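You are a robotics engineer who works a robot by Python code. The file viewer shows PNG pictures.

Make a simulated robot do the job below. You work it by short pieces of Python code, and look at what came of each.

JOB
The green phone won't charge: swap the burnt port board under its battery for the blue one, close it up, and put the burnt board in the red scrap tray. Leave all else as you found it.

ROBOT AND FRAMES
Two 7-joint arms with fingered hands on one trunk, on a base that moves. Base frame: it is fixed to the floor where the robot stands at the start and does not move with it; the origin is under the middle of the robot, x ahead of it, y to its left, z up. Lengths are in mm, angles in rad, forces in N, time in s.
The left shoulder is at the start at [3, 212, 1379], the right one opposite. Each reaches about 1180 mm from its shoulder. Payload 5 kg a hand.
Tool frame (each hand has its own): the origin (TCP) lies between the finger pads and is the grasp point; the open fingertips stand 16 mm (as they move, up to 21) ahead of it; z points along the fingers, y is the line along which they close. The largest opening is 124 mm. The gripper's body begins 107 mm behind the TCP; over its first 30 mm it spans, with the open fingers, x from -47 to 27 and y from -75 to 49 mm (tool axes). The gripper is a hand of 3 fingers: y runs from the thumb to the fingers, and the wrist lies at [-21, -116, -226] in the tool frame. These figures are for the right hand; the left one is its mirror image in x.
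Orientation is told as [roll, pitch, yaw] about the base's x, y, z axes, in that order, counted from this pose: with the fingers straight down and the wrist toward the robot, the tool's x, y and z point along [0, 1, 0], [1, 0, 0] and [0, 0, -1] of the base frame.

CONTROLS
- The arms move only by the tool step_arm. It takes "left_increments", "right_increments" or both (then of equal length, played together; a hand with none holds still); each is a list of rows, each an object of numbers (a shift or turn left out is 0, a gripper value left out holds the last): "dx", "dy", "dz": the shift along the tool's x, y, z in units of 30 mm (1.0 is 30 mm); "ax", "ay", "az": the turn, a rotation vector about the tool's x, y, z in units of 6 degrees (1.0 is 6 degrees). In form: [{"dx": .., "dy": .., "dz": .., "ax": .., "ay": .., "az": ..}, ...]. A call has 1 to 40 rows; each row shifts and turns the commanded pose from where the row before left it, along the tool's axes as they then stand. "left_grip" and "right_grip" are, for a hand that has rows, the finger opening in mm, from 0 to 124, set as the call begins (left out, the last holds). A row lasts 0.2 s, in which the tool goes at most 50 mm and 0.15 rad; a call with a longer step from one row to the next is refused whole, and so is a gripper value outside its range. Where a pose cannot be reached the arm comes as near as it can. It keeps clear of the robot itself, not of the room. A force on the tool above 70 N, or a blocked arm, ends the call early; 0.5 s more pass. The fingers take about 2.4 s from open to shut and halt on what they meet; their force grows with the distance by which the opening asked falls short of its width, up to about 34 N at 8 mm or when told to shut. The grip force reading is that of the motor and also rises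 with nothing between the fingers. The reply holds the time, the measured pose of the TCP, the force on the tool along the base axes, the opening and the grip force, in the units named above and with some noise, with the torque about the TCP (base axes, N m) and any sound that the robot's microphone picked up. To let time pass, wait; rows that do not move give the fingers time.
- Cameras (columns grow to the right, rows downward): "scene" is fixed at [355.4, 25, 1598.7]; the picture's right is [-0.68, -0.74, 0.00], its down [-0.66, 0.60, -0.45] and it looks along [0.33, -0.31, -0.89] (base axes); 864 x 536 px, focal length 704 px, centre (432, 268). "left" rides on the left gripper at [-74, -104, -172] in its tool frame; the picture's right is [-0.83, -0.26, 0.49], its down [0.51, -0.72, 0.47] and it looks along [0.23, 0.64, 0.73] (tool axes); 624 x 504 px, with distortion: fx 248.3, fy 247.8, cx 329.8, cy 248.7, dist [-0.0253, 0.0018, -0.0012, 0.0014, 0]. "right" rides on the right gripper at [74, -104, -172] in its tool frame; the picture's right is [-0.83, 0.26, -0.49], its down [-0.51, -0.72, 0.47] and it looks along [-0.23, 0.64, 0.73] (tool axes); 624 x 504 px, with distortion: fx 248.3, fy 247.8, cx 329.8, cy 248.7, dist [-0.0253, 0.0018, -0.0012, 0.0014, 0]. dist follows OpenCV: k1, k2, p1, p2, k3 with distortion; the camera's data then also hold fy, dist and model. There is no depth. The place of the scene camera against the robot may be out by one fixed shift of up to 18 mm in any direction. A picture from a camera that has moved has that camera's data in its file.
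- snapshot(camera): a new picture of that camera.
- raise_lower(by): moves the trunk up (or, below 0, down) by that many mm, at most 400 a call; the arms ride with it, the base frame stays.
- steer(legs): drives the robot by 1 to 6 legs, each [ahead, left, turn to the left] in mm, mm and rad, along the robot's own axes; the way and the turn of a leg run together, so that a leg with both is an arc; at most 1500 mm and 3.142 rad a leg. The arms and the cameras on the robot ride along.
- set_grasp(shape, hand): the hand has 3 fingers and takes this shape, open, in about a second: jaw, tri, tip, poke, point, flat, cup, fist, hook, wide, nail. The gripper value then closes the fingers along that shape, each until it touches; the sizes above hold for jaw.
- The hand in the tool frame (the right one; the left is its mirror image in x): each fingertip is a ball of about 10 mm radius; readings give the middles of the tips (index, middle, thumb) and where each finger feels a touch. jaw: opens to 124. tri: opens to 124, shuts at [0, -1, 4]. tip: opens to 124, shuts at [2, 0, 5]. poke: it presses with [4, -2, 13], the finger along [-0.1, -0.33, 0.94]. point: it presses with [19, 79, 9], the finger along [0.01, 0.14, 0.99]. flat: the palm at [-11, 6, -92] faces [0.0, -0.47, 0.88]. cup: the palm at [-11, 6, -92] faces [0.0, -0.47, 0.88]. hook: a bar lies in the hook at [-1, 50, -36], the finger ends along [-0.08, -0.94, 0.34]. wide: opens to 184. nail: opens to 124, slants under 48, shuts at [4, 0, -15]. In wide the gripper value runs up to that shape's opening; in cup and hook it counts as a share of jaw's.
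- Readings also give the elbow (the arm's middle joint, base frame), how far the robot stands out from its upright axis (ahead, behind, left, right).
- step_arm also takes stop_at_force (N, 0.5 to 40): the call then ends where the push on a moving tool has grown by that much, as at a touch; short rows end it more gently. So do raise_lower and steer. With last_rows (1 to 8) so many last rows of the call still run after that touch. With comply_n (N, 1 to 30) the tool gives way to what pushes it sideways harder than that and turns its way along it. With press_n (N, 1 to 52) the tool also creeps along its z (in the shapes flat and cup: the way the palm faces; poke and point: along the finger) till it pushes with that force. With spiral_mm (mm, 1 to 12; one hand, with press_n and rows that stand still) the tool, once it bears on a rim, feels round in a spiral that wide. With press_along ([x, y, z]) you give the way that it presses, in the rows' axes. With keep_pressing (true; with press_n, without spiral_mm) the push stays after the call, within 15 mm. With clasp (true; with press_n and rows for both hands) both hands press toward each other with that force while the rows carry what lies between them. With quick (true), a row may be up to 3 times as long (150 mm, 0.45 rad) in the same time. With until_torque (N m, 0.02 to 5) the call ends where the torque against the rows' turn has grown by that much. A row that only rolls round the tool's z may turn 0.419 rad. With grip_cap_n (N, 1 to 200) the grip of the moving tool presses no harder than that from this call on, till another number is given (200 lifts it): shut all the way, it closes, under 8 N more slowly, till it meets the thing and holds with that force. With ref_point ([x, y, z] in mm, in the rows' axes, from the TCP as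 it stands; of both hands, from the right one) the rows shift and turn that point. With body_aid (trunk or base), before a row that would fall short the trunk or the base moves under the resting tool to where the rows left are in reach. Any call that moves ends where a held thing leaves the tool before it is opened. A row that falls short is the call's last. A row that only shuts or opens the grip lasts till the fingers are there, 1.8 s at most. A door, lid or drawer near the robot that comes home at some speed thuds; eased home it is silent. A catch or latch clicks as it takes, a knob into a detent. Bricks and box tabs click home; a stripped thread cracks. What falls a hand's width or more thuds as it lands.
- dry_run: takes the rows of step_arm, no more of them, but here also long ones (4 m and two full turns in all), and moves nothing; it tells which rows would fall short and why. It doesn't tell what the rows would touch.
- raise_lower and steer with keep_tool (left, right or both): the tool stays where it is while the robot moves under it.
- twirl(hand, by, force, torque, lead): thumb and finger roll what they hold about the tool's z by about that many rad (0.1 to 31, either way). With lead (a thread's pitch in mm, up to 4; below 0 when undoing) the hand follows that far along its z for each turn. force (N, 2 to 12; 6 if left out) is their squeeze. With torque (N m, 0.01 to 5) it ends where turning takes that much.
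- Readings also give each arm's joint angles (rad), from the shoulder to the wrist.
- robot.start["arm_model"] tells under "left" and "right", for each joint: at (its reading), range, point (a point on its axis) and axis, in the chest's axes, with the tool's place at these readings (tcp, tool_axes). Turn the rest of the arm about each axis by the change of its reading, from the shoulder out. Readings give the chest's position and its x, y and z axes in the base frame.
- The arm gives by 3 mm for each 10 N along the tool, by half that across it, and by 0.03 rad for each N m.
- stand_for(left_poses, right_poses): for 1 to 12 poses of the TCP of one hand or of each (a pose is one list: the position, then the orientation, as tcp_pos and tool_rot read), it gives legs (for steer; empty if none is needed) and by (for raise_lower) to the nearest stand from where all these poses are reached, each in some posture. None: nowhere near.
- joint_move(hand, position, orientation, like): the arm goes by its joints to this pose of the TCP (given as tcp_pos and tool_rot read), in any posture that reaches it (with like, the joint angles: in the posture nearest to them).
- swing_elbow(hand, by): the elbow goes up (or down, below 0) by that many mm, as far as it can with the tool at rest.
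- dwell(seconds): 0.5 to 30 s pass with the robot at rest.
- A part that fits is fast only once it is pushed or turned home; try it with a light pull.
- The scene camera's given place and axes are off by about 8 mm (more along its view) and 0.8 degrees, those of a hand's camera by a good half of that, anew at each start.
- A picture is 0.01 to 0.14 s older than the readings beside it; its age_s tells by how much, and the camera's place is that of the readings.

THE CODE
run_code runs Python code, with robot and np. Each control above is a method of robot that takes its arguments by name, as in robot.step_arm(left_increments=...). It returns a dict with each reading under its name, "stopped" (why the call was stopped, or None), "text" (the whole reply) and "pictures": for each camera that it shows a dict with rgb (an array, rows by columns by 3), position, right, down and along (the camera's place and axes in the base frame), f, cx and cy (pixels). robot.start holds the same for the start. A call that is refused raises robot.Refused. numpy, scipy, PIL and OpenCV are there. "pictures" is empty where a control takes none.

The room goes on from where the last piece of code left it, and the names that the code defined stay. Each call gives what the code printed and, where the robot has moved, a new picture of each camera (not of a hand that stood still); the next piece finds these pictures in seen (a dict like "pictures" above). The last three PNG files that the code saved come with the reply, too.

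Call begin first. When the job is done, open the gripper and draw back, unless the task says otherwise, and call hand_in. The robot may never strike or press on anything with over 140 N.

Request:
begin()

```text
The code runs in /workdir/runs/start0.
time: 0.0
left_tcp_pos: [620.4, 153.0, 899.2]
left_tool_rot: [0.0, 0.0, 0.0]
left_ft_force: [0.0, 0.3, 1.1]
left_ft_torque: [-0.03, 0.0, 0.02]
left_finger_gap: 123.5
left_grasp_force: 0.1
left_shape: jaw
left_fingertips: [[-8.5, 70.8, 4.1], [16.0, 71.4, 5.3], [-0.1, -71.8, 1.1]]
left_joint angles: [0.342, 0.293, -0.312, 1.984, 0.126, -1.492, 0.398]
left_elbow: [139.3, 339.7, 937.1]
right_tcp_pos: [475.6, -367.2, 899.7]
right_tool_rot: [0.0, 0.001, 0.001]
right_ft_force: [-0.1, -0.2, 0.0]
right_ft_torque: [-0.02, 0.03, 0.0]
right_finger_gap: 123.6
right_grasp_force: 0.0
right_shape: jaw
right_fingertips: [[9.1, 71.2, 3.7], [-16.1, 71.6, 4.9], [-0.2, -71.8, 2.1]]
right_joint angles: [-0.047, 0.326, 0.264, 2.225, 0.417, -1.459, 0.0]
right_elbow: [-37.6, -375.7, 929.8]
trunk travel left (down, up): [-563.0, 0.0]
robot x, y, heading: [-3.4, 1.4, -0.001]
stands out: [716.0, 260.0, 420.0, 460.0]
chest position: [-17.1, 0.5, 1380.2]
chest axes: [[0.9931, 0.0, -0.1172], [0.0, 1.0, 0.0], [0.1172, 0.0, 0.9931]]
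at 0 s; pictures: scene, right, left
```

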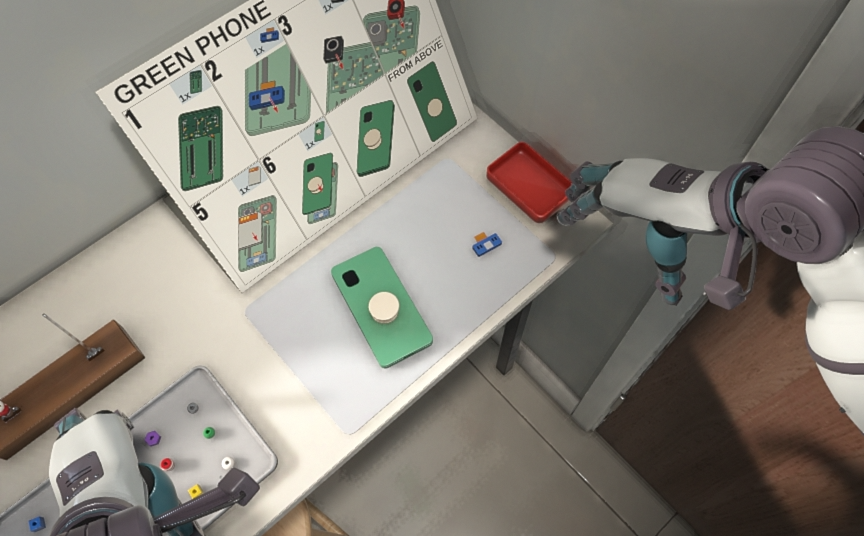

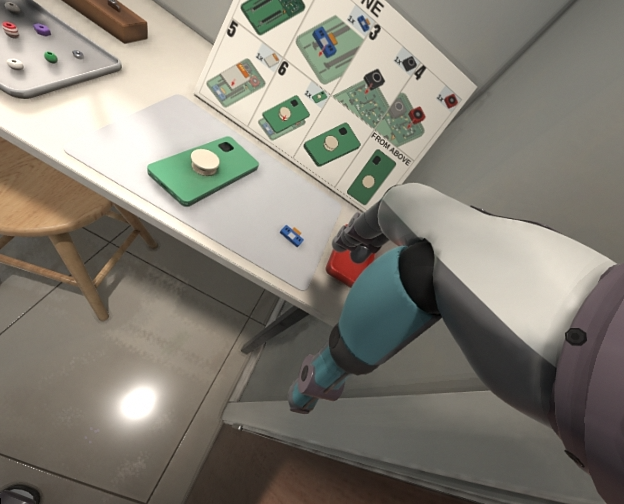

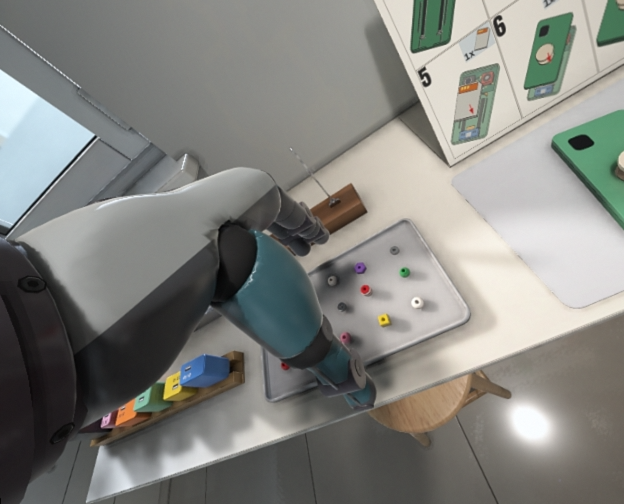

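```python
from PIL import Image
import cv2
print(robot.start.keys())
P=robot.start['pictures']
for k,v in P.items():
    print(k,{a:b for a,b in v.items() if a!='rgb'})
def crop(pic,box,s,name):
    im=Image.fromarray(pic['rgb'] if isinstance(pic,dict) else pic).crop(box)
    im=im.resize((int(im.width*s),int(im.height*s)),Image.LANCZOS); im.save(name)
crop(P['scene'],(90,0,490,300),3.5,'a.png')
crop(P['scene'],(300,120,620,400),4,'b.png')
print(robot.start['arm_model'])
```

```text
dict_keys(['stopped', 'text', 'time', 'left_tcp_pos', 'left_tool_rot', 'left_ft_force', 'left_ft_torque', 'left_finger_gap', 'left_grasp_force', 'left_shape', 'left_fingertips', 'left_joint angles', 'left_elbow', 'right_tcp_pos', 'right_tool_rot', 'right_ft_force', 'right_ft_torque', 'right_finger_gap', 'right_grasp_force', 'right_shape', 'right_fingertips', 'right_joint angles', 'right_elbow', 'trunk travel left (down, up)', 'robot x, y, heading', 'stands out', 'chest position', 'chest axes', 'pictures', 'arm_model'])
scene {'position': array([ 355.4,   25. , 1598.7]), 'right': array([-0.6771, -0.7359,  0.    ]), 'down': array([-0.6559,  0.6035, -0.4534]), 'along': array([ 0.3337, -0.307 , -0.8913]), 'f': 703.9, 'cx': 432.0, 'cy': 268.0, 'age_s': 0.039}
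right {'position': array([ 372. , -294.2, 1070.9]), 'right': array([ 0.262 , -0.8301,  0.4922]), 'down': array([-0.7215, -0.5072, -0.4713]), 'along': array([ 0.6409, -0.2317, -0.7318]), 'f': 248.3, 'cx': 329.8, 'cy': 248.7, 'fy': 247.8, 'dist': array([-0.0253,  0.0018, -0.0012,  0.0014,  0.    ]), 'model': 'radial', 'age_s': 0.033}
left {'position': array([ 516.6,   79.7, 1070.9]), 'right': array([-0.2622, -0.8292, -0.4935]), 'down': array([-0.7203,  0.5086, -0.4718]), 'along': array([ 0.6423,  0.2317, -0.7307]), 'f': 248.3, 'cx': 329.8, 'cy': 248.7, 'fy': 247.8, 'dist': array([-0.0253,  0.0018, -0.0012,  0.0014,  0.    ]), 'model': 'radial', 'age_s': 0.03}
{'left': {'at': [0.34121, 0.29287, -0.31224, 1.98531, 0.12549, -1.49173, 0.39706], 'range': [[-1.15192, 2.96706], [-0.40143, 2.56563], [-2.56563, 2.56563], [0.03491, 2.51327], [-2.86234, 2.86234], [-2.00713, 2.00713], [-3.00197, 3.00197]], 'point': [[20.0, 127.9, 0.0], [20.0, 211.7, 0.0], [66.0, 253.2, -129.5], [206.6, 339.3, -423.2], [332.1, 290.1, -367.7], [548.0, 174.3, -194.0], [586.0, 174.3, -233.8]], 'axis': [[0.0, -1.0, 0.0], [0.9423, 0.0, 0.3347], [-0.3204, -0.2888, 0.9022], [-0.1975, -0.9111, -0.3618], [-0.719, 0.3855, -0.5783], [-0.2794, -0.9222, -0.2674], [-0.6912, -0.0001, 0.7227]], 'slides': [False, False, False, False, False, False, False], 'tcp': [689.4, 153.0, -404.4], 'tool_axes': [[-0.0001, 1.0, 0.0001], [0.9931, 0.0001, 0.1171], [0.1171, 0.0001, -0.9931]]}, 'right': {'at': [-0.04782, 0.3262, 0.26354, 2.22599, 0.41678, -1.45875, -0.00052], 'range': [[-1.15192, 2.96706], [-0.40143, 2.56563], [-2.56563, 2.56563], [0.03491, 2.51327], [-2.86234, 2.86234], [-2.00713, 2.00713], [-3.00197, 3.00197]], 'point': [[20.0, -128.0, 0.0], [20.0, -211.7, 0.0], [13.5, -257.7, -135.8], [33.1, -373.9, -451.3], [165.4,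 -388.5, -391.8], [404.3, -388.6, -209.9], [442.3, -388.6, -249.6]], 'axis': [[0.0, -1.0, 0.0], [-0.9989, 0.0, 0.0479], [-0.0453, -0.3204, -0.9462], [-0.2454, -0.9146, 0.3215], [0.7955, -0.0004, 0.6059], [-0.0001, -1.0, -0.0005], [0.691, 0.0003, -0.7228]], 'slides': [False, False, False, False, False, False, False], 'tcp': [545.6, -367.2, -420.3], 'tool_axes': [[-0.0002, 1.0, 0.0002], [0.9931, 0.0002, 0.1169], [0.1169, 0.0002, -0.9931]]}}
at 0 s; pictures: a.png, b.png
```

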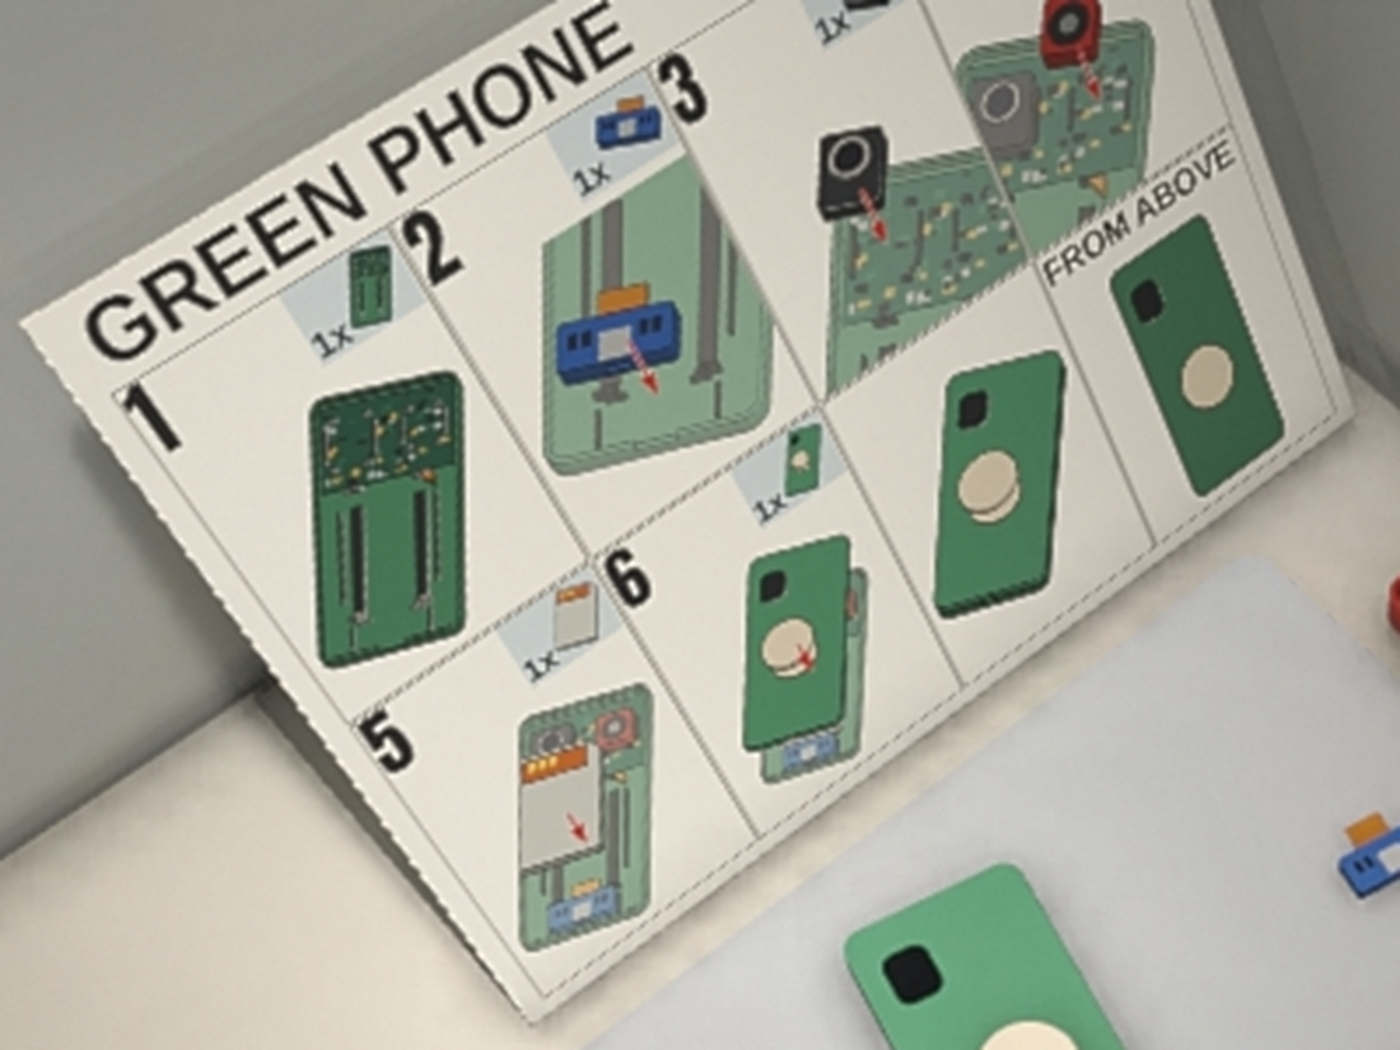

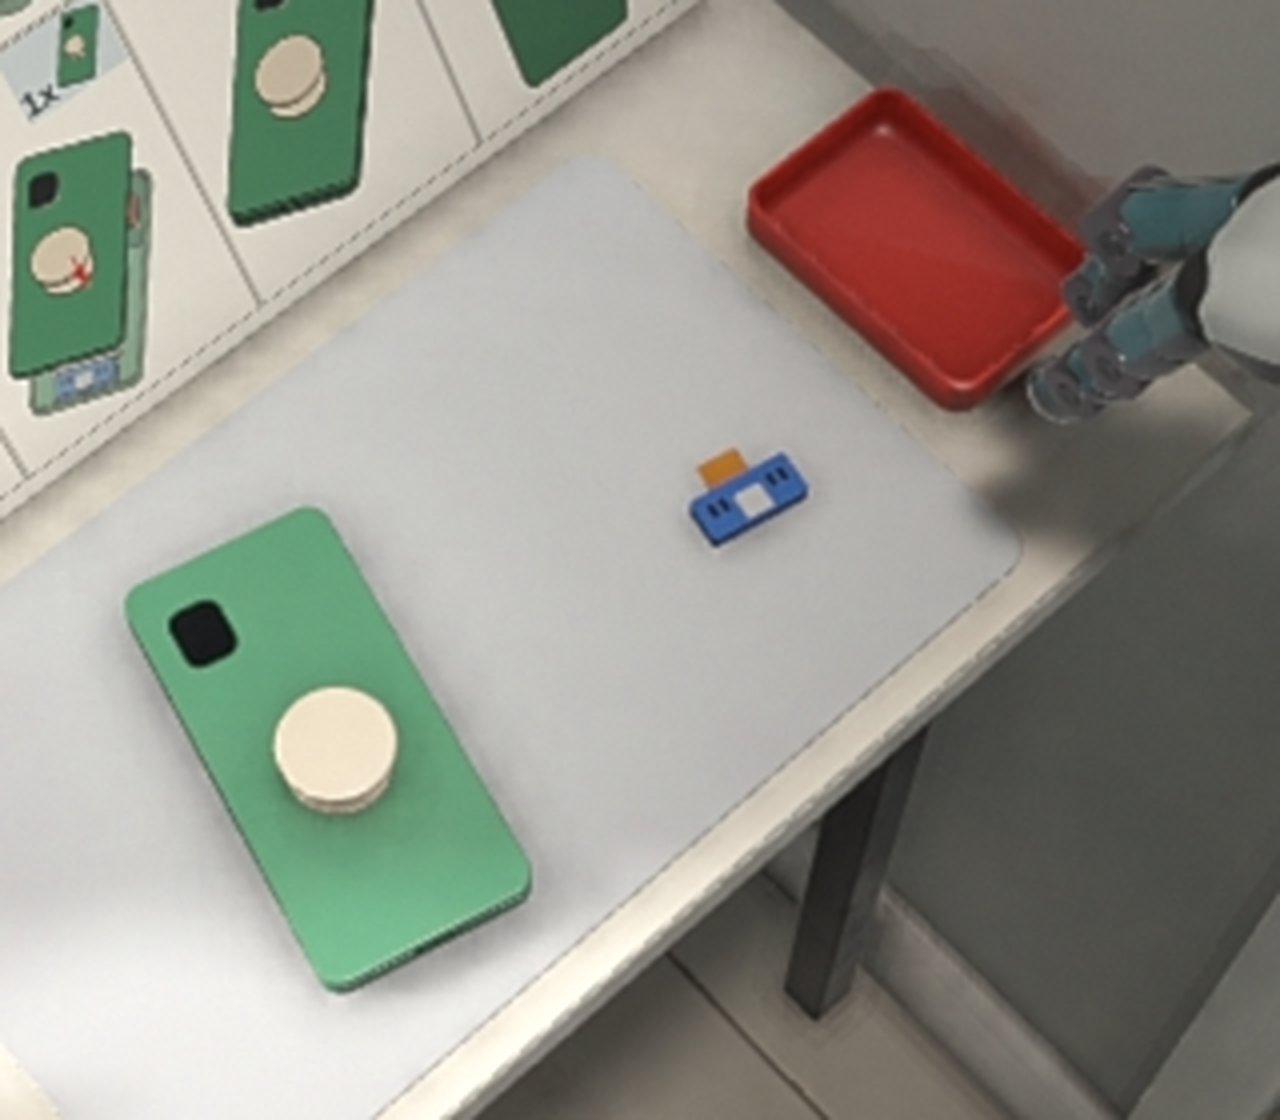

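```python
from scipy.spatial.transform import Rotation as Rot
def ray(pic,u,v):
    f=pic['f']; fy=pic.get('fy',f)
    if 'dist' in pic:
        K=np.array([[f,0,pic['cx']],[0,fy,pic['cy']],[0,0,1.]])
        p=cv2.undistortPoints(np.array([[[u,v]]],float),K,np.array(pic['dist'],float))[0,0]
    else: p=[(u-pic['cx'])/f,(v-pic['cy'])/fy]
    d=p[0]*np.array(pic['right'])+p[1]*np.array(pic['down'])+np.array(pic['along'])
    return np.array(pic['position'],float),d/np.linalg.norm(d)
def onz(pic,u,v,z):
    o,d=ray(pic,u,v); return o+d*(z-o[2])/d[2]
def proj(pic,X):
    X=np.atleast_2d(X)-np.array(pic['position'])
    c=np.stack([X@np.array(pic['right']),X@np.array(pic['down']),X@np.array(pic['along'])],1)
    f=pic['f']; fy=pic.get('fy',f)
    K=np.array([[f,0,pic['cx']],[0,fy,pic['cy']],[0,0,1.]])
    return cv2.projectPoints(c.astype(float),np.zeros(3),np.zeros(3),K,np.array(pic.get('dist',np.zeros(5)),float))[0][:,0]
def tri(obs):
    A=np.zeros((3,3));b=np.zeros(3);rs=[]
    for pic,u,v in obs:
        o,d=ray(pic,u,v);M=np.eye(3)-np.outer(d,d);A+=M;b+=M@o;rs.append((o,M))
    X=np.linalg.solve(A,b)
    return X,[round(float(np.linalg.norm(M@(X-o))),1) for o,M in rs]
np.set_printoptions(precision=2,suppress=True)
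S,Rr,L=P['scene'],P['right'],P['left']
print('knob',tri([(S,383.8,306),(Rr,205,159.5)]))
print('cam',tri([(S,350.7,278.3),(Rr,226,146.5),(L,581,142)]))
print('blue',tri([(S,488.5,245),(Rr,291.5,236.5)]))
print('green bead',tri([(S,209,432),(Rr,51,56),(L,404,272)]))
print('white bead',tri([(S,227,463),(Rr,15,63),(L,417,302)]))
print('mat c',tri([(S,247,314),(L,453,182)]))
print('mat c',tri([(S,351,433),(Rr,65,150),(L,574,308)]))
crop(Rr,(120,80,400,300),4,'a.png')
crop(Rr,(190,0,480,220),4,'b.png')
```

```text
knob (array([ 652.37, -166.9 ,  786.98]), [9.9, 9.9])
cam (array([ 716.52, -165.44,  772.05]), [9.7, 9.4, 1.5])
blue (array([ 635.9 , -334.23,  758.31]), [11.6, 11.6])
green bead (array([680.58,  86.71, 765.18]), [7.8, 5.9, 3.4])
white bead (array([636.81,  91.57, 763.41]), [7.5, 5.8, 3.3])
mat c (array([792.14, -44.43, 740.06]), [0.4, 0.4])
mat c (array([565.79, -36.4 , 756.08]), [9.8, 5.9, 4.5])
at 0 s; pictures: a.png, b.png
```

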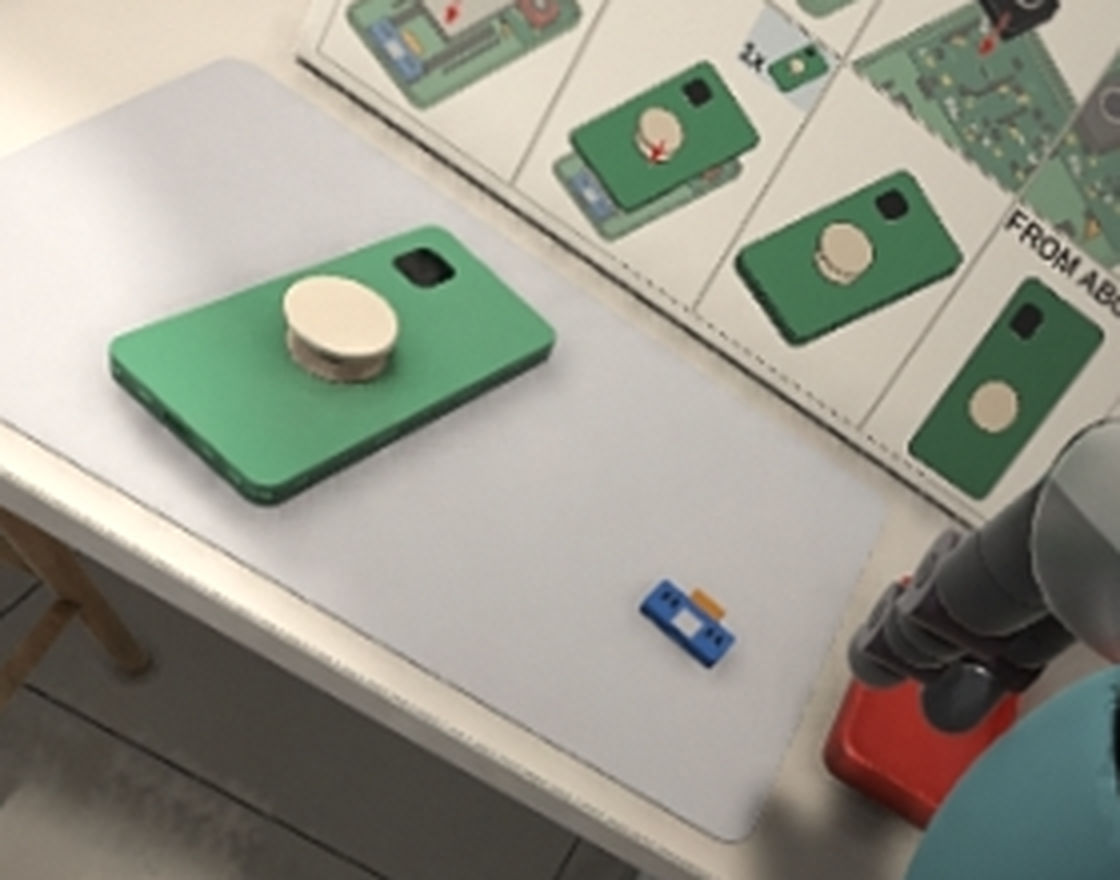

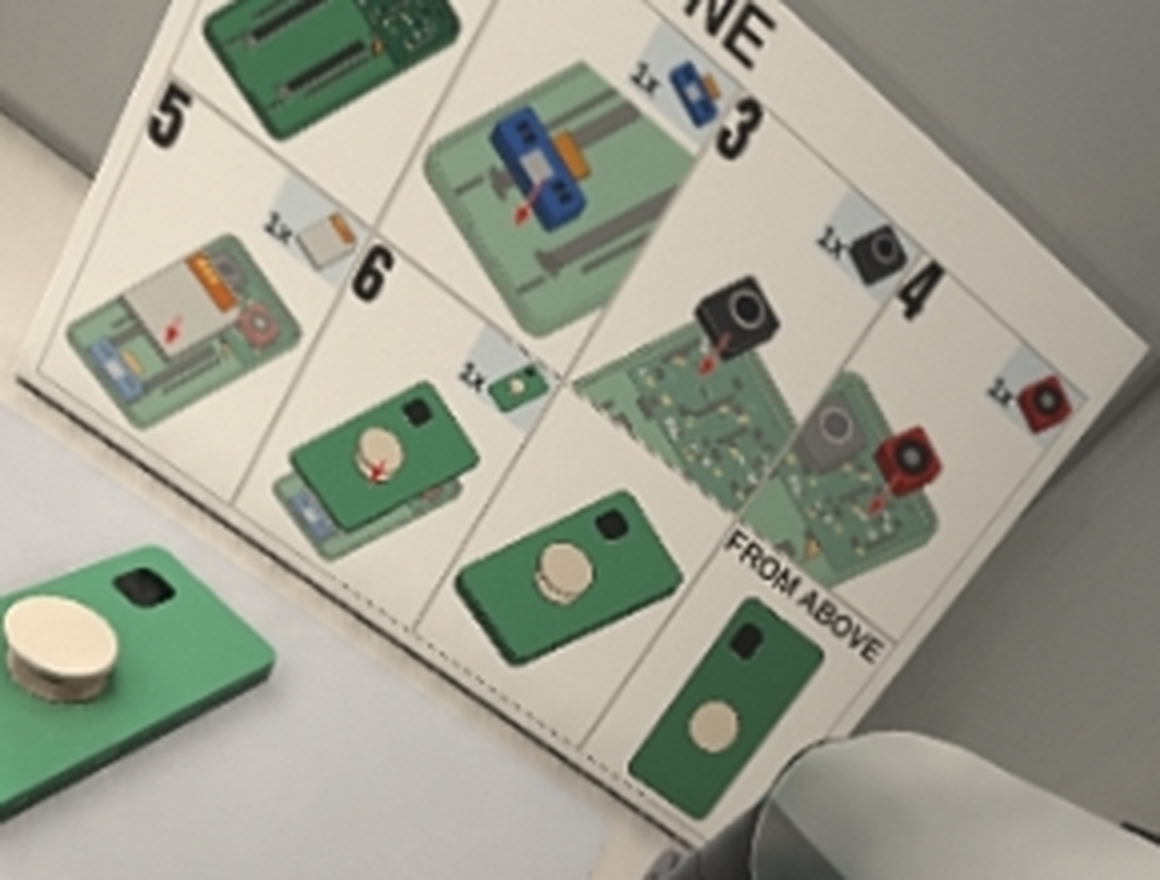

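```python
R0=np.array([[0,1,0],[1,0,0],[0,0,-1.]]).T
def rotm(rpy): return Rot.from_euler('xyz',rpy).as_matrix()@R0
def rpy_of(R): return Rot.from_matrix(R@R0.T).as_euler('xyz')
st=robot.start
LOG=[]
def upd(r):
    global st
    st=r; return r
def pose(h): return np.array(st[h+'_tcp_pos'],float),rotm(st[h+'_tool_rot'])
def mkrows(p0,Ra,p1,Rb,step=25,astep=0.1,n=None):
    rv=Rot.from_matrix(Ra.T@Rb).as_rotvec()
    if n is None: n=int(max(1,np.ceil(np.linalg.norm(p1-p0)/step),np.ceil(np.linalg.norm(rv)/astep)))
    rows=[]
    for i in range(n):
        Ri=Ra@Rot.from_rotvec(rv*i/n).as_matrix()
        d=Ri.T@((p1-p0)/n)/30; a=rv/n/np.radians(6)
        rows.append(dict(dx=float(d[0]),dy=float(d[1]),dz=float(d[2]),ax=float(a[0]),ay=float(a[1]),az=float(a[2])))
    return rows
def show(h,r=None):
    r=r or st
    print(h,'t',r['time'],'pos',r[h+'_tcp_pos'],'rot',r[h+'_tool_rot'],'F',r[h+'_ft_force'],'T',r[h+'_ft_torque'],'gap',r[h+'_finger_gap'],'gf',r[h+'_grasp_force'],'stop',r['stopped'])
    for l in r['text'].split('\n'):
        if any(w in l.lower() for w in ('sound','click','thud','touch','short','heard','sank','felt')): print('   ',l)
def go(h,p=None,rpy=None,step=25,astep=0.1,grip=None,hold=0,quiet=False,**kw):
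    p0,Ra=pose(h)
    p1=p0 if p is None else np.array(p,float)
    Rb=Ra if rpy is None else (rotm(rpy) if np.ndim(rpy)==1 else rpy)
    rows=mkrows(p0,Ra,p1,Rb,step,astep)+[{}]*hold
    a={h+'_increments':rows}
    if grip is not None:a[h+'_grip']=grip
    r=upd(robot.step_arm(**a,**kw))
    if not quiet: show(h)
    return r
def rel(h,d,n=1,grip=None,hold=0,quiet=False,**kw):
    p0,Ra=pose(h)
    rows=mkrows(p0,Ra,p0+np.array(d,float),Ra,n=n)+[{}]*hold
    a={h+'_increments':rows}
    if grip is not None:a[h+'_grip']=grip
    r=upd(robot.step_arm(**a,**kw))
    if not quiet: show(h)
    return r
def dry(h,p,rpy):
    p0,Ra=pose(h)
    r=robot.dry_run(**{h+'_increments':mkrows(p0,Ra,np.array(p,float),rotm(rpy),40,0.14)})
    print(r['text'])
def snap(c):
    r=robot.snapshot(camera=c); pic=r['pictures'][c]
    if c!='scene':
        pic['tcp']=np.array(r.get(c+'_tcp_pos',st[c+'_tcp_pos']));pic['rot']=np.array(r.get(c+'_tool_rot',st[c+'_tool_rot']))
    return pic
for (u,v) in [(247,314),(351,433),(555,260),(447,158),(522,143),(488,172),(540,221),(572,185),(244,292),(477,120),(612,222),(96,92)]:
    print((u,v),onz(S,u,v,750))
dry('right',[600,-230,880],[0,0,0])
r=go('right',[600,-260,890],[0,0,0])
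print(r['text']);print(r['pictures'].keys())
```

```text
(247, 314) [787.43 -43.34 750.  ]
(351, 433) [574.78 -43.79 750.  ]
(555, 260) [ 568.82 -398.75  750.  ]
(447, 158) [ 791.69 -406.35  750.  ]
(522, 143) [ 736.01 -507.03  750.  ]
(488, 172) [ 733.25 -433.24  750.  ]
(540, 221) [ 625.09 -428.62  750.  ]
(572, 185) [ 635.35 -506.33  750.  ]
(244, 292) [816.06 -59.12 750.  ]
(477, 120) [ 812.1 -487.8  750. ]
(612, 222) [ 555.75 -501.57  750.  ]
(96, 92) [1250.98  -91.32  750.  ]
every row is in reach
right fingertips at the last pose, as now bent (base frame): [[671.0, -221.0, 877.0], [672.0, -246.0, 876.0], [528.0, -230.0, 878.0]]
right t 1.9 pos [601.0, -259.8, 891.0] rot [-0.001, 0.002, 0.001] F [0.6, -0.3, -0.2] T [0.0, 0.02, -0.02] gap 123.6 gf 0.1 stop None
time: 1.9
left_tcp_pos: [620.8, 153.2, 898.8]
left_tool_rot: [0.0, 0.0, 0.0]
left_ft_force: [0.2, -0.3, 0.7]
left_ft_torque: [-0.05, 0.0, 0.01]
left_finger_gap: 123.5
left_grasp_force: 0.1
left_shape: jaw
left_fingertips: [[-8.5, 70.8, 4.1], [16.0, 71.4, 5.3], [-0.1, -71.8, 1.1]]
left_joint angles: [0.342, 0.293, -0.312, 1.984, 0.126, -1.492, 0.398]
left_elbow: [139.3, 339.7, 937.1]
right_tcp_pos: [601.0, -259.8, 891.0]
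right_tool_rot: [-0.001, 0.002, 0.001]
right_ft_force: [0.6, -0.3, -0.2]
right_ft_torque: [0.0, 0.02, -0.02]
right_finger_gap: 123.6
right_grasp_force: 0.1
right_shape: jaw
right_fingertips: [[9.1, 71.2, 3.7], [-16.1, 71.6, 4.9], [-0.2, -71.8, 2.1]]
right_joint angles: [0.227, 0.222, -0.003, 2.014, 0.188, -1.473, 0.098]
right_elbow: [89.2, -319.7, 921.1]
right joints allow a turn about the tool's z of: [2.094, -3.84]
trunk travel left (down, up): [-563.0, 0.0]
robot x, y, heading: [-3.3, 1.4, -0.001]
stands out: [716.0, 260.0, 420.0, 386.0]
chest position: [-16.6, 1.0, 1381.6]
chest axes: [[0.9931, -0.0001, -0.1176], [0.0001, 1.0, -0.0003], [0.1176, 0.0003, 0.9931]]
dict_keys([])
at 2 s; pictures: scene, right
```

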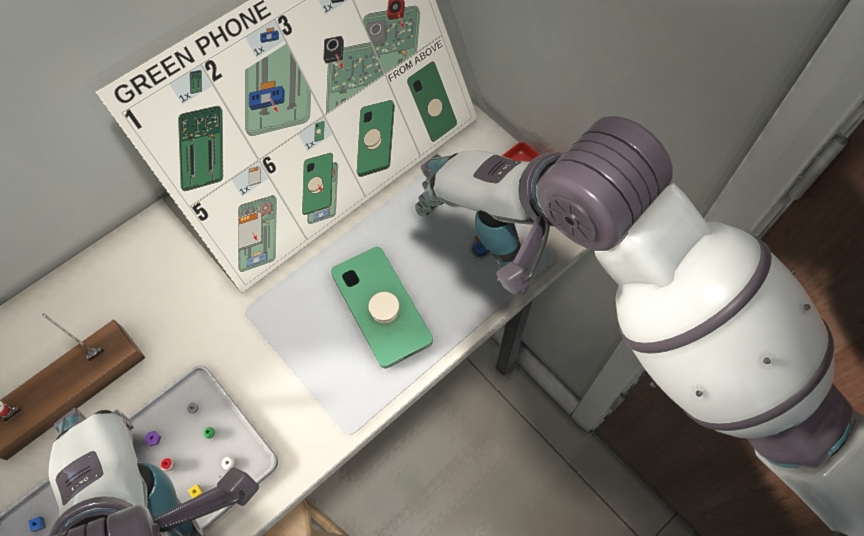

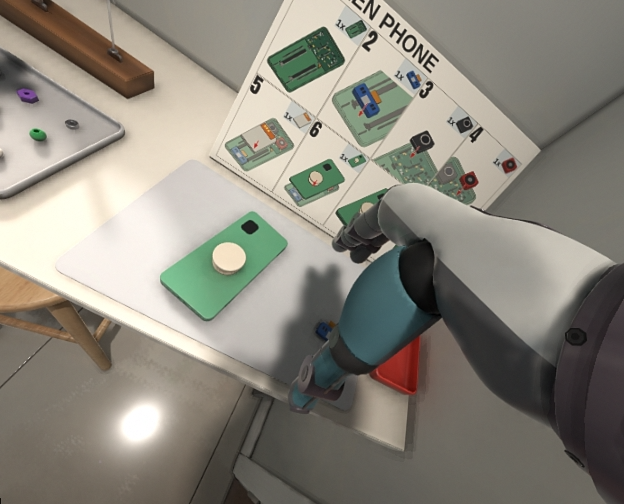

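```python
def msnap(c,n=3):
    rs=[robot.snapshot(camera=c) for _ in range(n)]
    ps=[r['pictures'][c] for r in rs]
    pic=dict(ps[-1]); pic['rgb']=np.clip(np.mean([p['rgb'] for p in ps],0)+.5,0,255).astype(np.uint8)
    for k in ('position','right','down','along'): pic[k]=np.mean([p[k] for p in ps],0)
    pic['cam']=c
    if c!='scene' and c+'_tcp_pos' in rs[0]:
        pic['tcp']=np.mean([r[c+'_tcp_pos'] for r in rs],0);pic['rot']=np.mean([r[c+'_tool_rot'] for r in rs],0)
    return pic
r=robot.snapshot(camera='right');print(r.keys());print(r['text'])
for i in range(4):
    r=robot.snapshot(camera='right');print(r['pictures']['right']['position'],r['pictures']['right']['along'].tolist())
CAL=[msnap('right')]
poses=[([640,-330,860],[0,0,0]),([620,-280,870],[0,0,0.6]),([640,-300,870],[0,0,1.2]),([620,-200,870],[0,0,-0.5]),([680,-260,890],[0,-0.4,0.3]),([600,-260,880],[0,0.3,0.3])]
for p,o in poses: dry('right',p,o)
```

```text
dict_keys(['stopped', 'text', 'taken', 'pictures'])
taken
[ 497.3 -185.1 1062.9] [0.6396, -0.2345, -0.7321]
[ 497.3 -185.1 1062.9] [0.6396, -0.2345, -0.7321]
[ 497.3 -185.1 1062.9] [0.6396, -0.2345, -0.7321]
[ 497.3 -185.1 1062.9] [0.6396, -0.2345, -0.7321]
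every row is in reach
right fingertips at the last pose, as now bent (base frame): [[710.0, -322.0, 856.0], [711.0, -347.0, 855.0], [567.0, -330.0, 857.0]]
every row is in reach
right fingertips at the last pose, as now bent (base frame): [[673.0, -233.0, 865.0], [688.0, -253.0, 864.0], [560.0, -321.0, 867.0]]
every row is in reach
right fingertips at the last pose, as now bent (base frame): [[657.0, -231.0, 866.0], [681.0, -239.0, 865.0], [613.0, -367.0, 867.0]]
every row is in reach
right fingertips at the last pose, as now bent (base frame): [[686.0, -227.0, 866.0], [675.0, -249.0, 865.0], [557.0, -166.0, 867.0]]
every row is in reach
right fingertips at the last pose, as now bent (base frame): [[741.0, -232.0, 914.0], [749.0, -256.0, 913.0], [617.0, -280.0, 859.0]]
every row is in reach
right fingertips at the last pose, as now bent (base frame): [[661.0, -232.0, 855.0], [669.0, -256.0, 853.0], [533.0, -281.0, 898.0]]
at 2 s; pictures: scene
```

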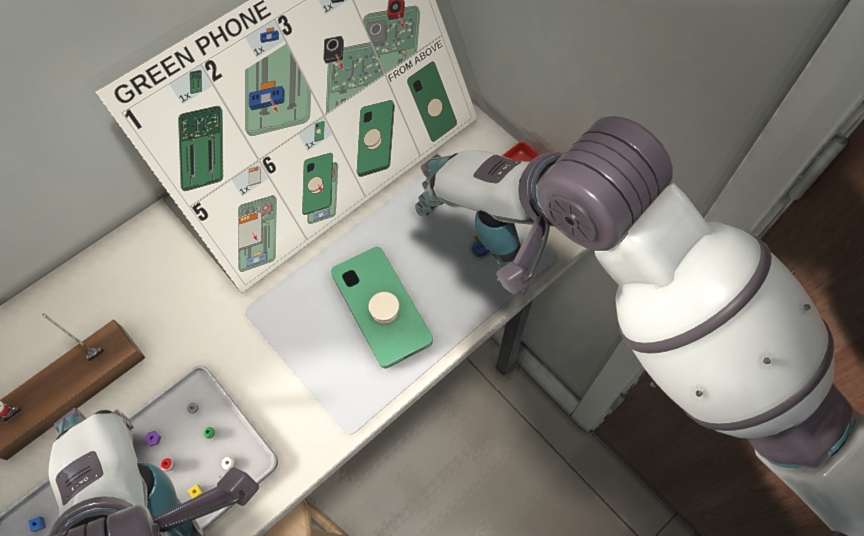

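```python
def msnap(c,n=3):
    ps=[robot.snapshot(camera=c)['pictures'][c] for _ in range(n)]
    pic=dict(ps[-1]); pic['rgb']=np.clip(np.mean([p['rgb'] for p in ps],0)+.5,0,255).astype(np.uint8)
    pic['cam']=c
    if c!='scene': pic['tcp'],pic['R']=pose(c)
    return pic
a=robot.snapshot(camera='right')['pictures']['right']['rgb'].astype(float);b=robot.snapshot(camera='right')['pictures']['right']['rgb'].astype(float);print('noise',(a-b).std())
CAL=[msnap('right')]
for p,o in poses:
    r=go('right',p,o,hold=2)
    if r['stopped']:break
    CAL.append(msnap('right'))
def sheet(pics,name,cols=3):
    ims=[p['rgb'] if isinstance(p,dict) else p for p in pics]
    while len(ims)%cols: ims.append(np.zeros_like(ims[0]))
    Image.fromarray(np.vstack([np.hstack(ims[i:i+cols]) for i in range(0,len(ims),cols)])).save(name)
sheet(CAL[1:],'a.png')
for c in CAL:
    print(c['R'].T@(c['position']-c['tcp']),c['R'].T@c['along']*100,c['R'].T@c['right']*100)
```

```text
noise 3.5332453651455067
right t 3.4 pos [639.4, -329.5, 860.4] rot [0.001, 0.0, -0.001] F [-0.6, -0.3, 0.3] T [0.01, 0.04, -0.02] gap 123.6 gf 0.2 stop None
right t 5.5 pos [620.2, -278.8, 869.2] rot [0.001, -0.004, 0.603] F [0.7, -0.5, -0.7] T [-0.06, 0.02, 0.02] gap 123.6 gf 0.1 stop None
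right t 7.1 pos [619.0, -276.0, 868.4] rot [0.008, -0.004, 0.638] F [0.2, 0.3, 0.0] T [0.0, -0.01, 0.03] gap 123.6 gf 0.1 stop stopped in row 2 (right hand): the arm was blocked (forearm on something outside); the commanded pose is now the measured one
[  74.63 -103.97 -171.77] [-23.44  64.08  73.11] [-82.96  26.03 -49.41]
[  73.17 -104.37 -170.53] [-23.08  64.13  73.18] [-82.88  26.44 -49.3 ]
[  74.64 -104.3  -170.94] [-23.33  64.29  72.95] [-82.98  25.97 -49.41]
at 7 s; hardest press of base, trunk or arm so far: 45 N; pictures: scene, right, a.png
```

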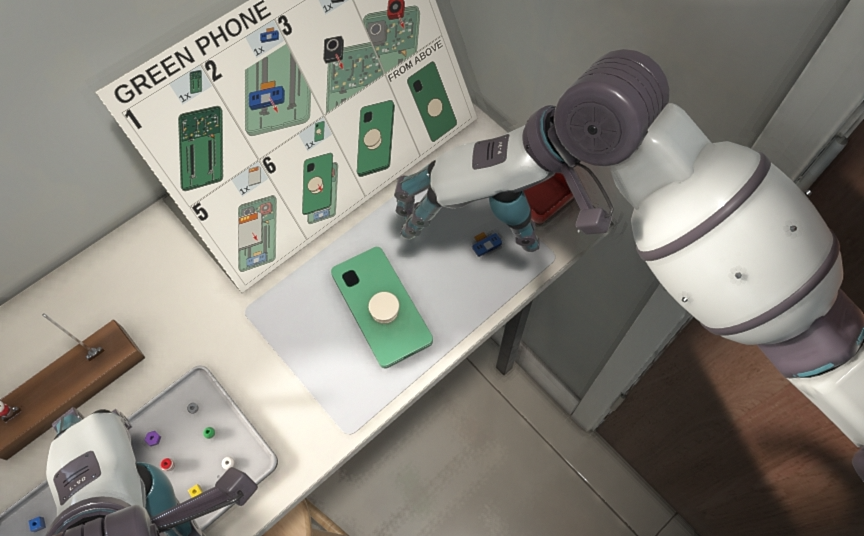

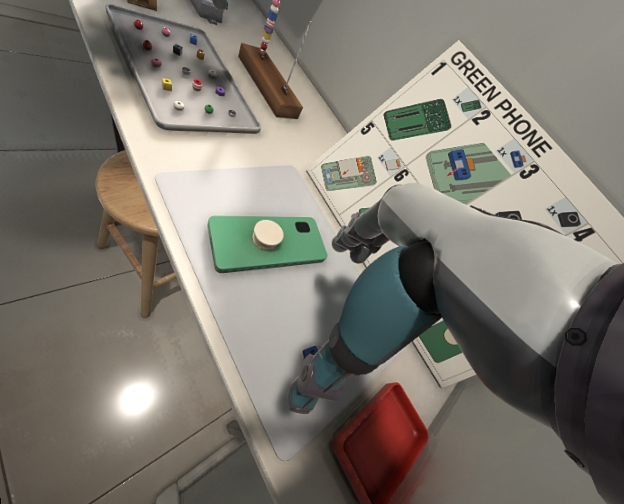

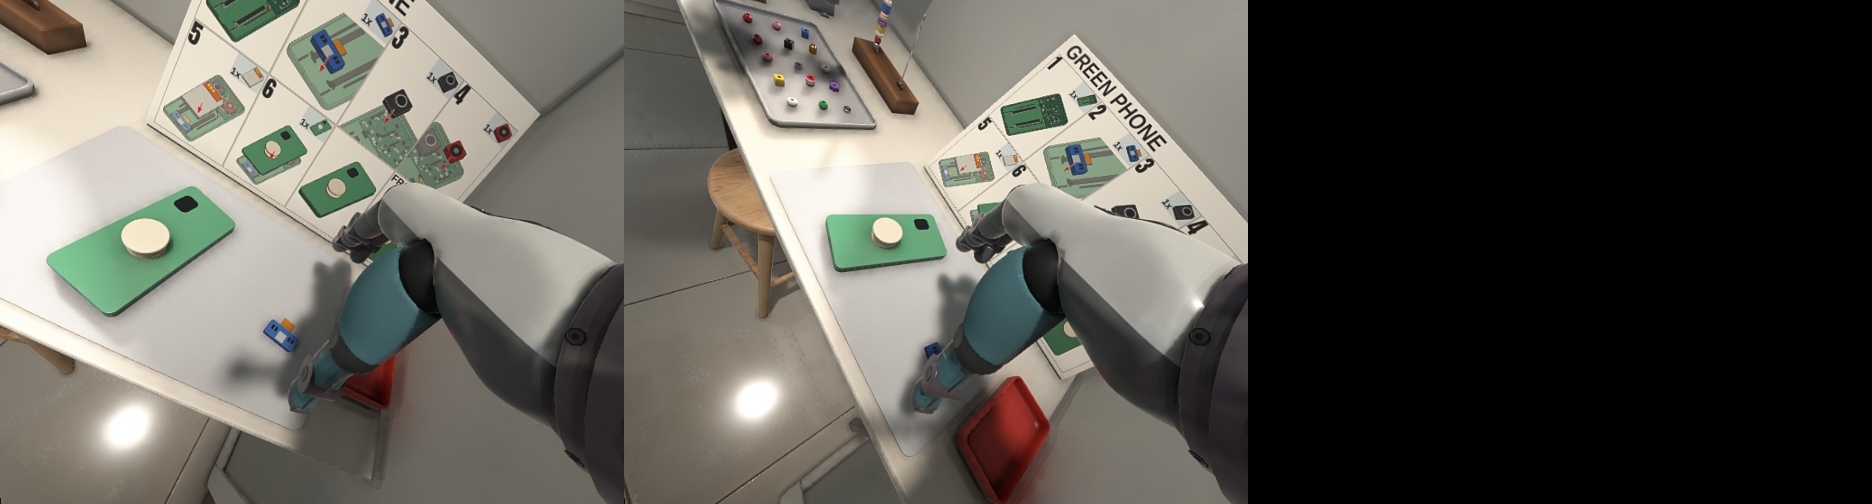

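```python
print(st['text'])
AM=robot.start['arm_model']
def fk(h,q=None,s=None):
    s=s or st
    m=AM[h]; q=np.array(s[h+'_joint angles'] if q is None else q)
    R=np.eye(3);t=np.zeros(3);pts=[]
    for i in range(7):
        p=np.array(m['point'][i]);a=np.array(m['axis'][i]);a=a/np.linalg.norm(a)
        pts.append(R@p+t)
        Ri=Rot.from_rotvec(a*(q[i]-m['at'][i])).as_matrix()
        t=R@(p-Ri@p)+t;R=R@Ri
    pts.append(R@np.array(m['tcp'])+t)
    C=np.array(s['chest axes']).T;c=np.array(s['chest position'])
    return np.array([C@p+c for p in pts])
print(fk('right'))
r=go('right',[620,-255,872],[0,0,0.3],hold=2)
print(fk('right'),st['stands out'])
```

```text
time: 7.1
left_tcp_pos: [621.0, 153.6, 900.7]
left_tool_rot: [-0.002, 0.0, 0.0]
left_ft_force: [0.2, 0.9, 0.1]
left_ft_torque: [-0.05, 0.0, -0.02]
left_finger_gap: 123.5
left_grasp_force: 0.0
left_shape: jaw
left_fingertips: [[-8.5, 70.8, 4.1], [16.0, 71.4, 5.3], [-0.1, -71.8, 1.1]]
left_joint angles: [0.342, 0.291, -0.312, 1.983, 0.126, -1.494, 0.396]
left_elbow: [139.0, 339.8, 937.3]
right_tcp_pos: [619.0, -276.0, 868.4]
right_tool_rot: [0.008, -0.004, 0.638]
right_ft_force: [0.2, 0.3, 0.0]
right_ft_torque: [0.0, -0.01, 0.03]
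right_finger_gap: 123.6
right_grasp_force: 0.1
right_shape: jaw
right_fingertips: [[9.1, 71.2, 3.7], [-16.1, 71.6, 4.9], [-0.2, -71.8, 2.1]]
right_joint angles: [0.304, 0.365, 0.012, 1.801, 0.728, -1.421, -0.511]
right_elbow: [122.1, -384.5, 948.0]
right joints allow a turn about the tool's z of: [2.967, -3.142]
the right forearm leant on something, up to 56 N
trunk travel left (down, up): [-564.0, -1.0]
robot x, y, heading: [-3.4, 1.5, -0.001]
stands out: [717.0, 260.0, 420.0, 475.0]
chest position: [-18.1, 0.3, 1382.5]
chest axes: [[0.9936, 0.0, -0.1127], [-0.0001, 1.0, -0.001], [0.1127, 0.001, 0.9936]]
hardest press of base, trunk or arm so far: 45 N
stops so far: 1
stopped in row 2 (right hand): the arm was blocked (forearm on something outside); the commanded pose is now the measured one
[[   1.78 -127.7  1380.37]
 [   1.79 -211.4  1380.46]
 [  27.26 -262.77 1248.88]
 [ 121.89 -383.02  948.88]
 [ 265.36 -385.6   974.67]
 [ 540.   -364.22 1094.14]
 [ 566.48 -344.13 1050.38]
 [ 619.67 -276.05  869.27]]
right t 9.3 pos [620.6, -254.7, 871.0] rot [0.001, 0.0, 0.299] F [0.8, 0.1, 0.5] T [0.0, 0.04, 0.0] gap 123.6 gf 0.1 stop None
[[   3.07 -127.3  1379.44]
 [   3.07 -211.   1379.44]
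 [  24.01 -248.18 1242.4 ]
 [ 108.37 -335.12  928.15]
 [ 250.46 -333.    960.76]
 [ 517.84 -309.56 1095.38]
 [ 549.43 -299.8  1051.49]
 [ 621.96 -254.87  869.86]] [720.0, 260.0, 419.0, 414.0]
at 9 s; hardest press of base, trunk or arm so far: 45 N; pictures: scene, right, left
```

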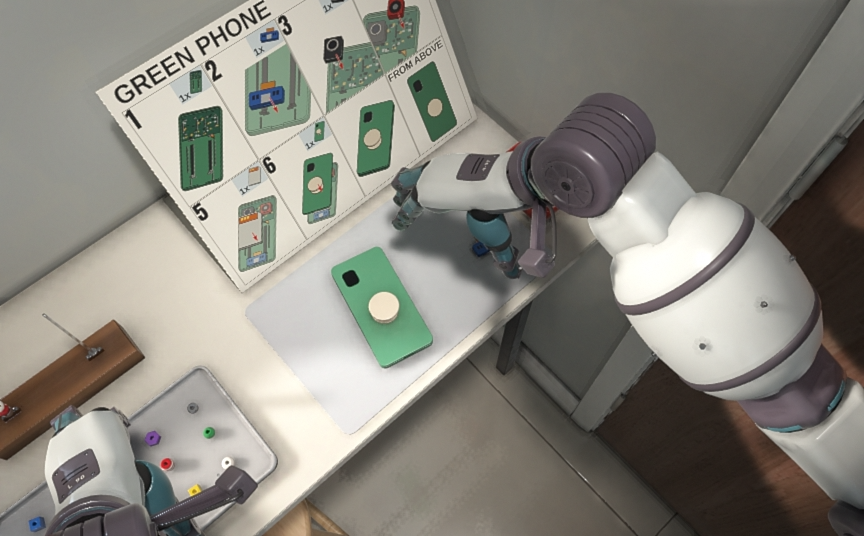

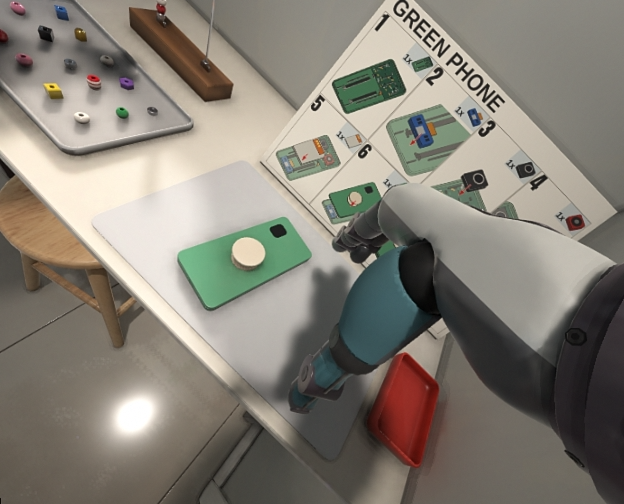

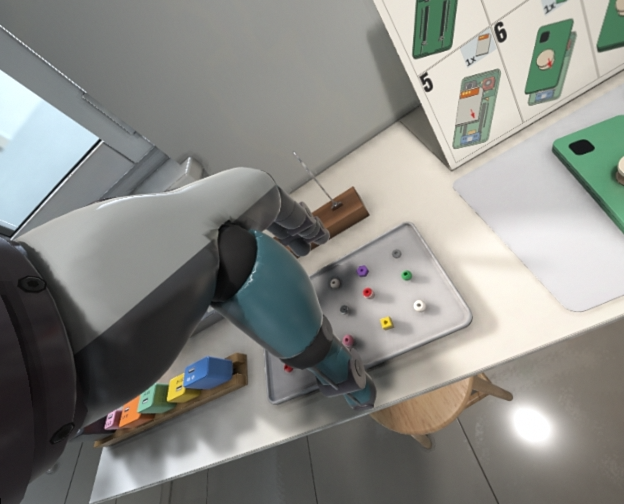

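```python
_show=show
def show(h,r=None):
    r=r or st
    print(h,'t',r['time'],'pos',r[h+'_tcp_pos'],'rot',r[h+'_tool_rot'],'F',r[h+'_ft_force'],'T',r[h+'_ft_torque'],'gap',r[h+'_finger_gap'],'gf',r[h+'_grasp_force'],'outR',r['stands out'][3],'stop',r['stopped'])
    for l in r['text'].split('\n'):
        k=l.split(':')[0]
        if k in r and 'touch' not in k and 'sound' not in k or l.startswith(('hardest','stops so far')) or 'joints allow' in l: continue
        print('   |',l)
CAL.append(msnap('right'))
for p,o in [([620,-200,870],[0,0,-0.5]),([660,-230,880],[0,-0.35,-0.2]),([620,-160,880],[0,0.3,0.2]),([620,-100,870],[0,0,0.6]),([640,-220,840],[0,0,0])]:
    r=go('right',p,o,hold=2,step=20,astep=0.08)
    if r['stopped'] or r['stands out'][3]>440:break
    CAL.append(msnap('right'))
sheet(CAL[3:],'a.png')
```

```text
right t 11.9 pos [618.4, -201.4, 871.5] rot [0.005, -0.005, -0.505] F [0.5, 0.7, -0.9] T [-0.03, 0.01, -0.03] gap 123.6 gf 0.0 outR 373.0 stop None
right t 13.6 pos [662.3, -228.7, 878.2] rot [-0.003, -0.346, -0.189] F [0.6, -0.7, -0.8] T [-0.02, 0.03, 0.03] gap 123.6 gf 0.1 outR 463.0 stop None
at 14 s; hardest press of base, trunk or arm so far: 45 N; pictures: scene, right, a.png
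```

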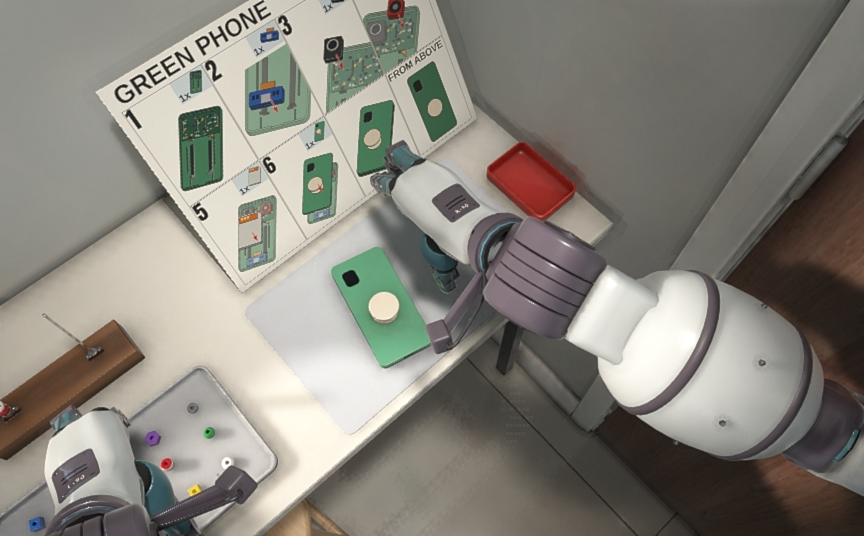

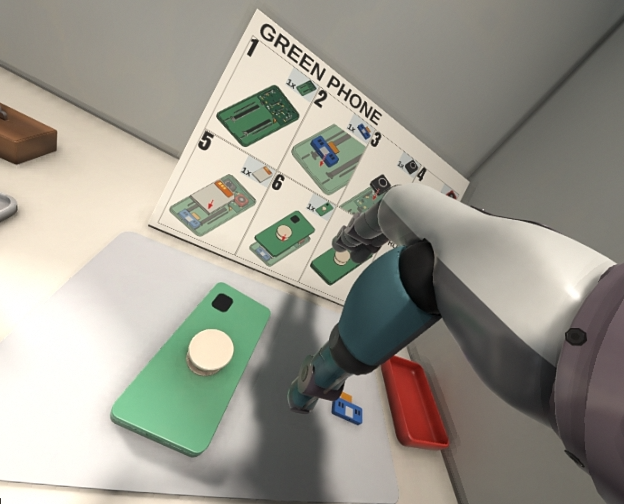

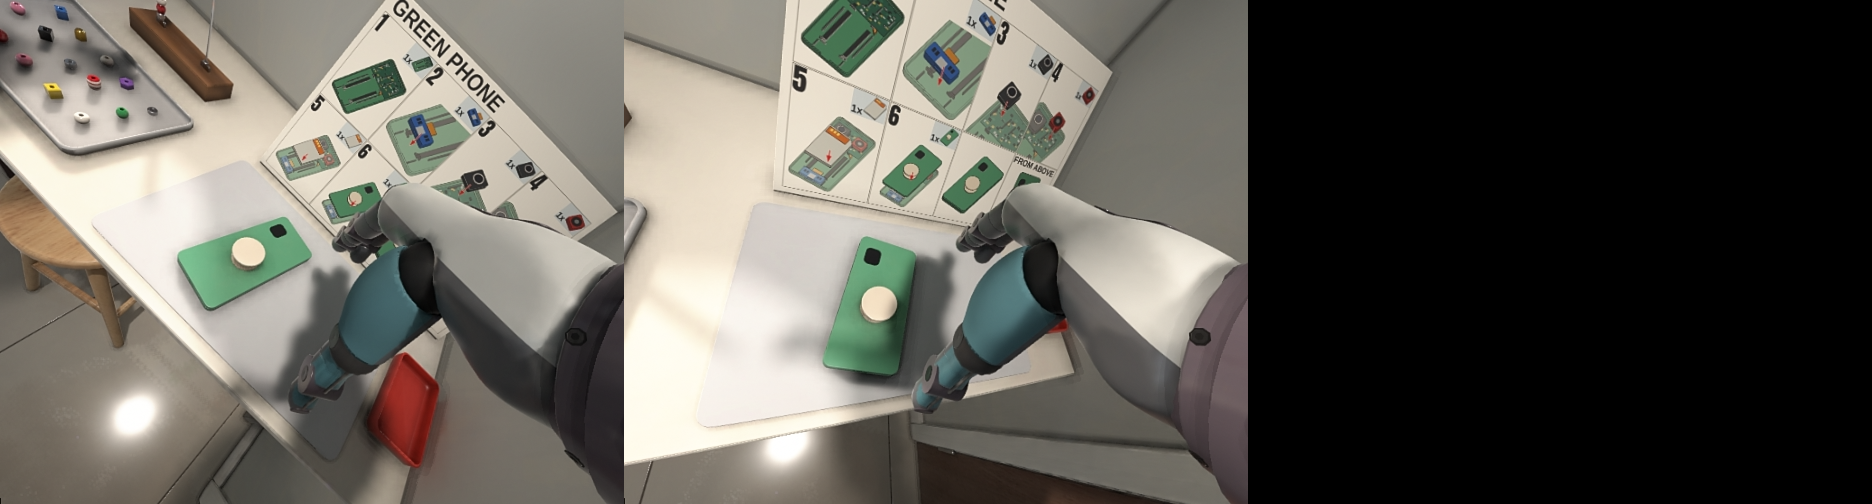

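```python
CAL.append(msnap('right'))
print(fk('right'))
go('left',[590,153,930],[0,0,0])
r=upd(robot.steer(legs=[[0,120,0]],stop_at_force=10))
print(r['text'])
```

```text
[[   3.27 -127.1  1379.45]
 [   3.27 -210.8  1379.46]
 [  16.8  -263.92 1246.81]
 [  82.92 -378.02  936.91]
 [ 220.14 -331.33  952.7 ]
 [ 477.89 -213.6  1052.04]
 [ 523.04 -222.59 1022.03]
 [ 663.83 -229.14  879.19]]
left t 15.2 pos [590.2, 150.5, 927.8] rot [-0.001, -0.006, 0.0] F [0.3, 0.7, -1.1] T [0.0, 0.03, 0.04] gap 123.7 gf 0.1 outR 462.0 stop None
time: 18.1
left_tcp_pos: [589.5, 273.1, 928.8]
left_tool_rot: [-0.001, -0.006, 0.0]
left_ft_force: [0.4, -0.4, -0.3]
left_ft_torque: [-0.03, -0.01, 0.03]
left_finger_gap: 123.7
left_grasp_force: 0.0
left_shape: jaw
left_fingertips: [[-8.5, 70.8, 4.1], [16.0, 71.4, 5.3], [-0.1, -71.8, 1.1]]
left_joint angles: [0.312, 0.304, -0.305, 2.096, 0.126, -1.571, 0.408]
left_elbow: [124.4, 463.2, 936.6]
right_tcp_pos: [662.1, -107.7, 879.2]
right_tool_rot: [-0.003, -0.346, -0.193]
right_ft_force: [0.8, 0.1, -0.3]
right_ft_torque: [-0.01, -0.02, 0.0]
right_finger_gap: 123.6
right_grasp_force: 0.0
right_shape: jaw
right_fingertips: [[9.1, 71.2, 3.7], [-16.1, 71.6, 4.9], [-0.2, -71.8, 2.1]]
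right_joint angles: [0.215, 0.377, -0.3, 1.95, -0.168, -1.093, 0.665]
right_elbow: [82.3, -260.0, 938.6]
trunk travel left (down, up): [-564.0, -1.0]
robot x, y, heading: [0.8, 122.3, -0.004]
stands out: [746.0, 260.0, 425.0, 462.0]
chest position: [-17.6, 120.8, 1382.9]
chest axes: [[0.9936, 0.0, -0.1131], [-0.0001, 1.0, -0.0007], [0.1131, 0.0007, 0.9936]]
hardest press of base, trunk or arm so far: 45 N
stops so far: 1
at 18 s; hardest press of base, trunk or arm so far: 45 N; pictures: scene, right, left
```

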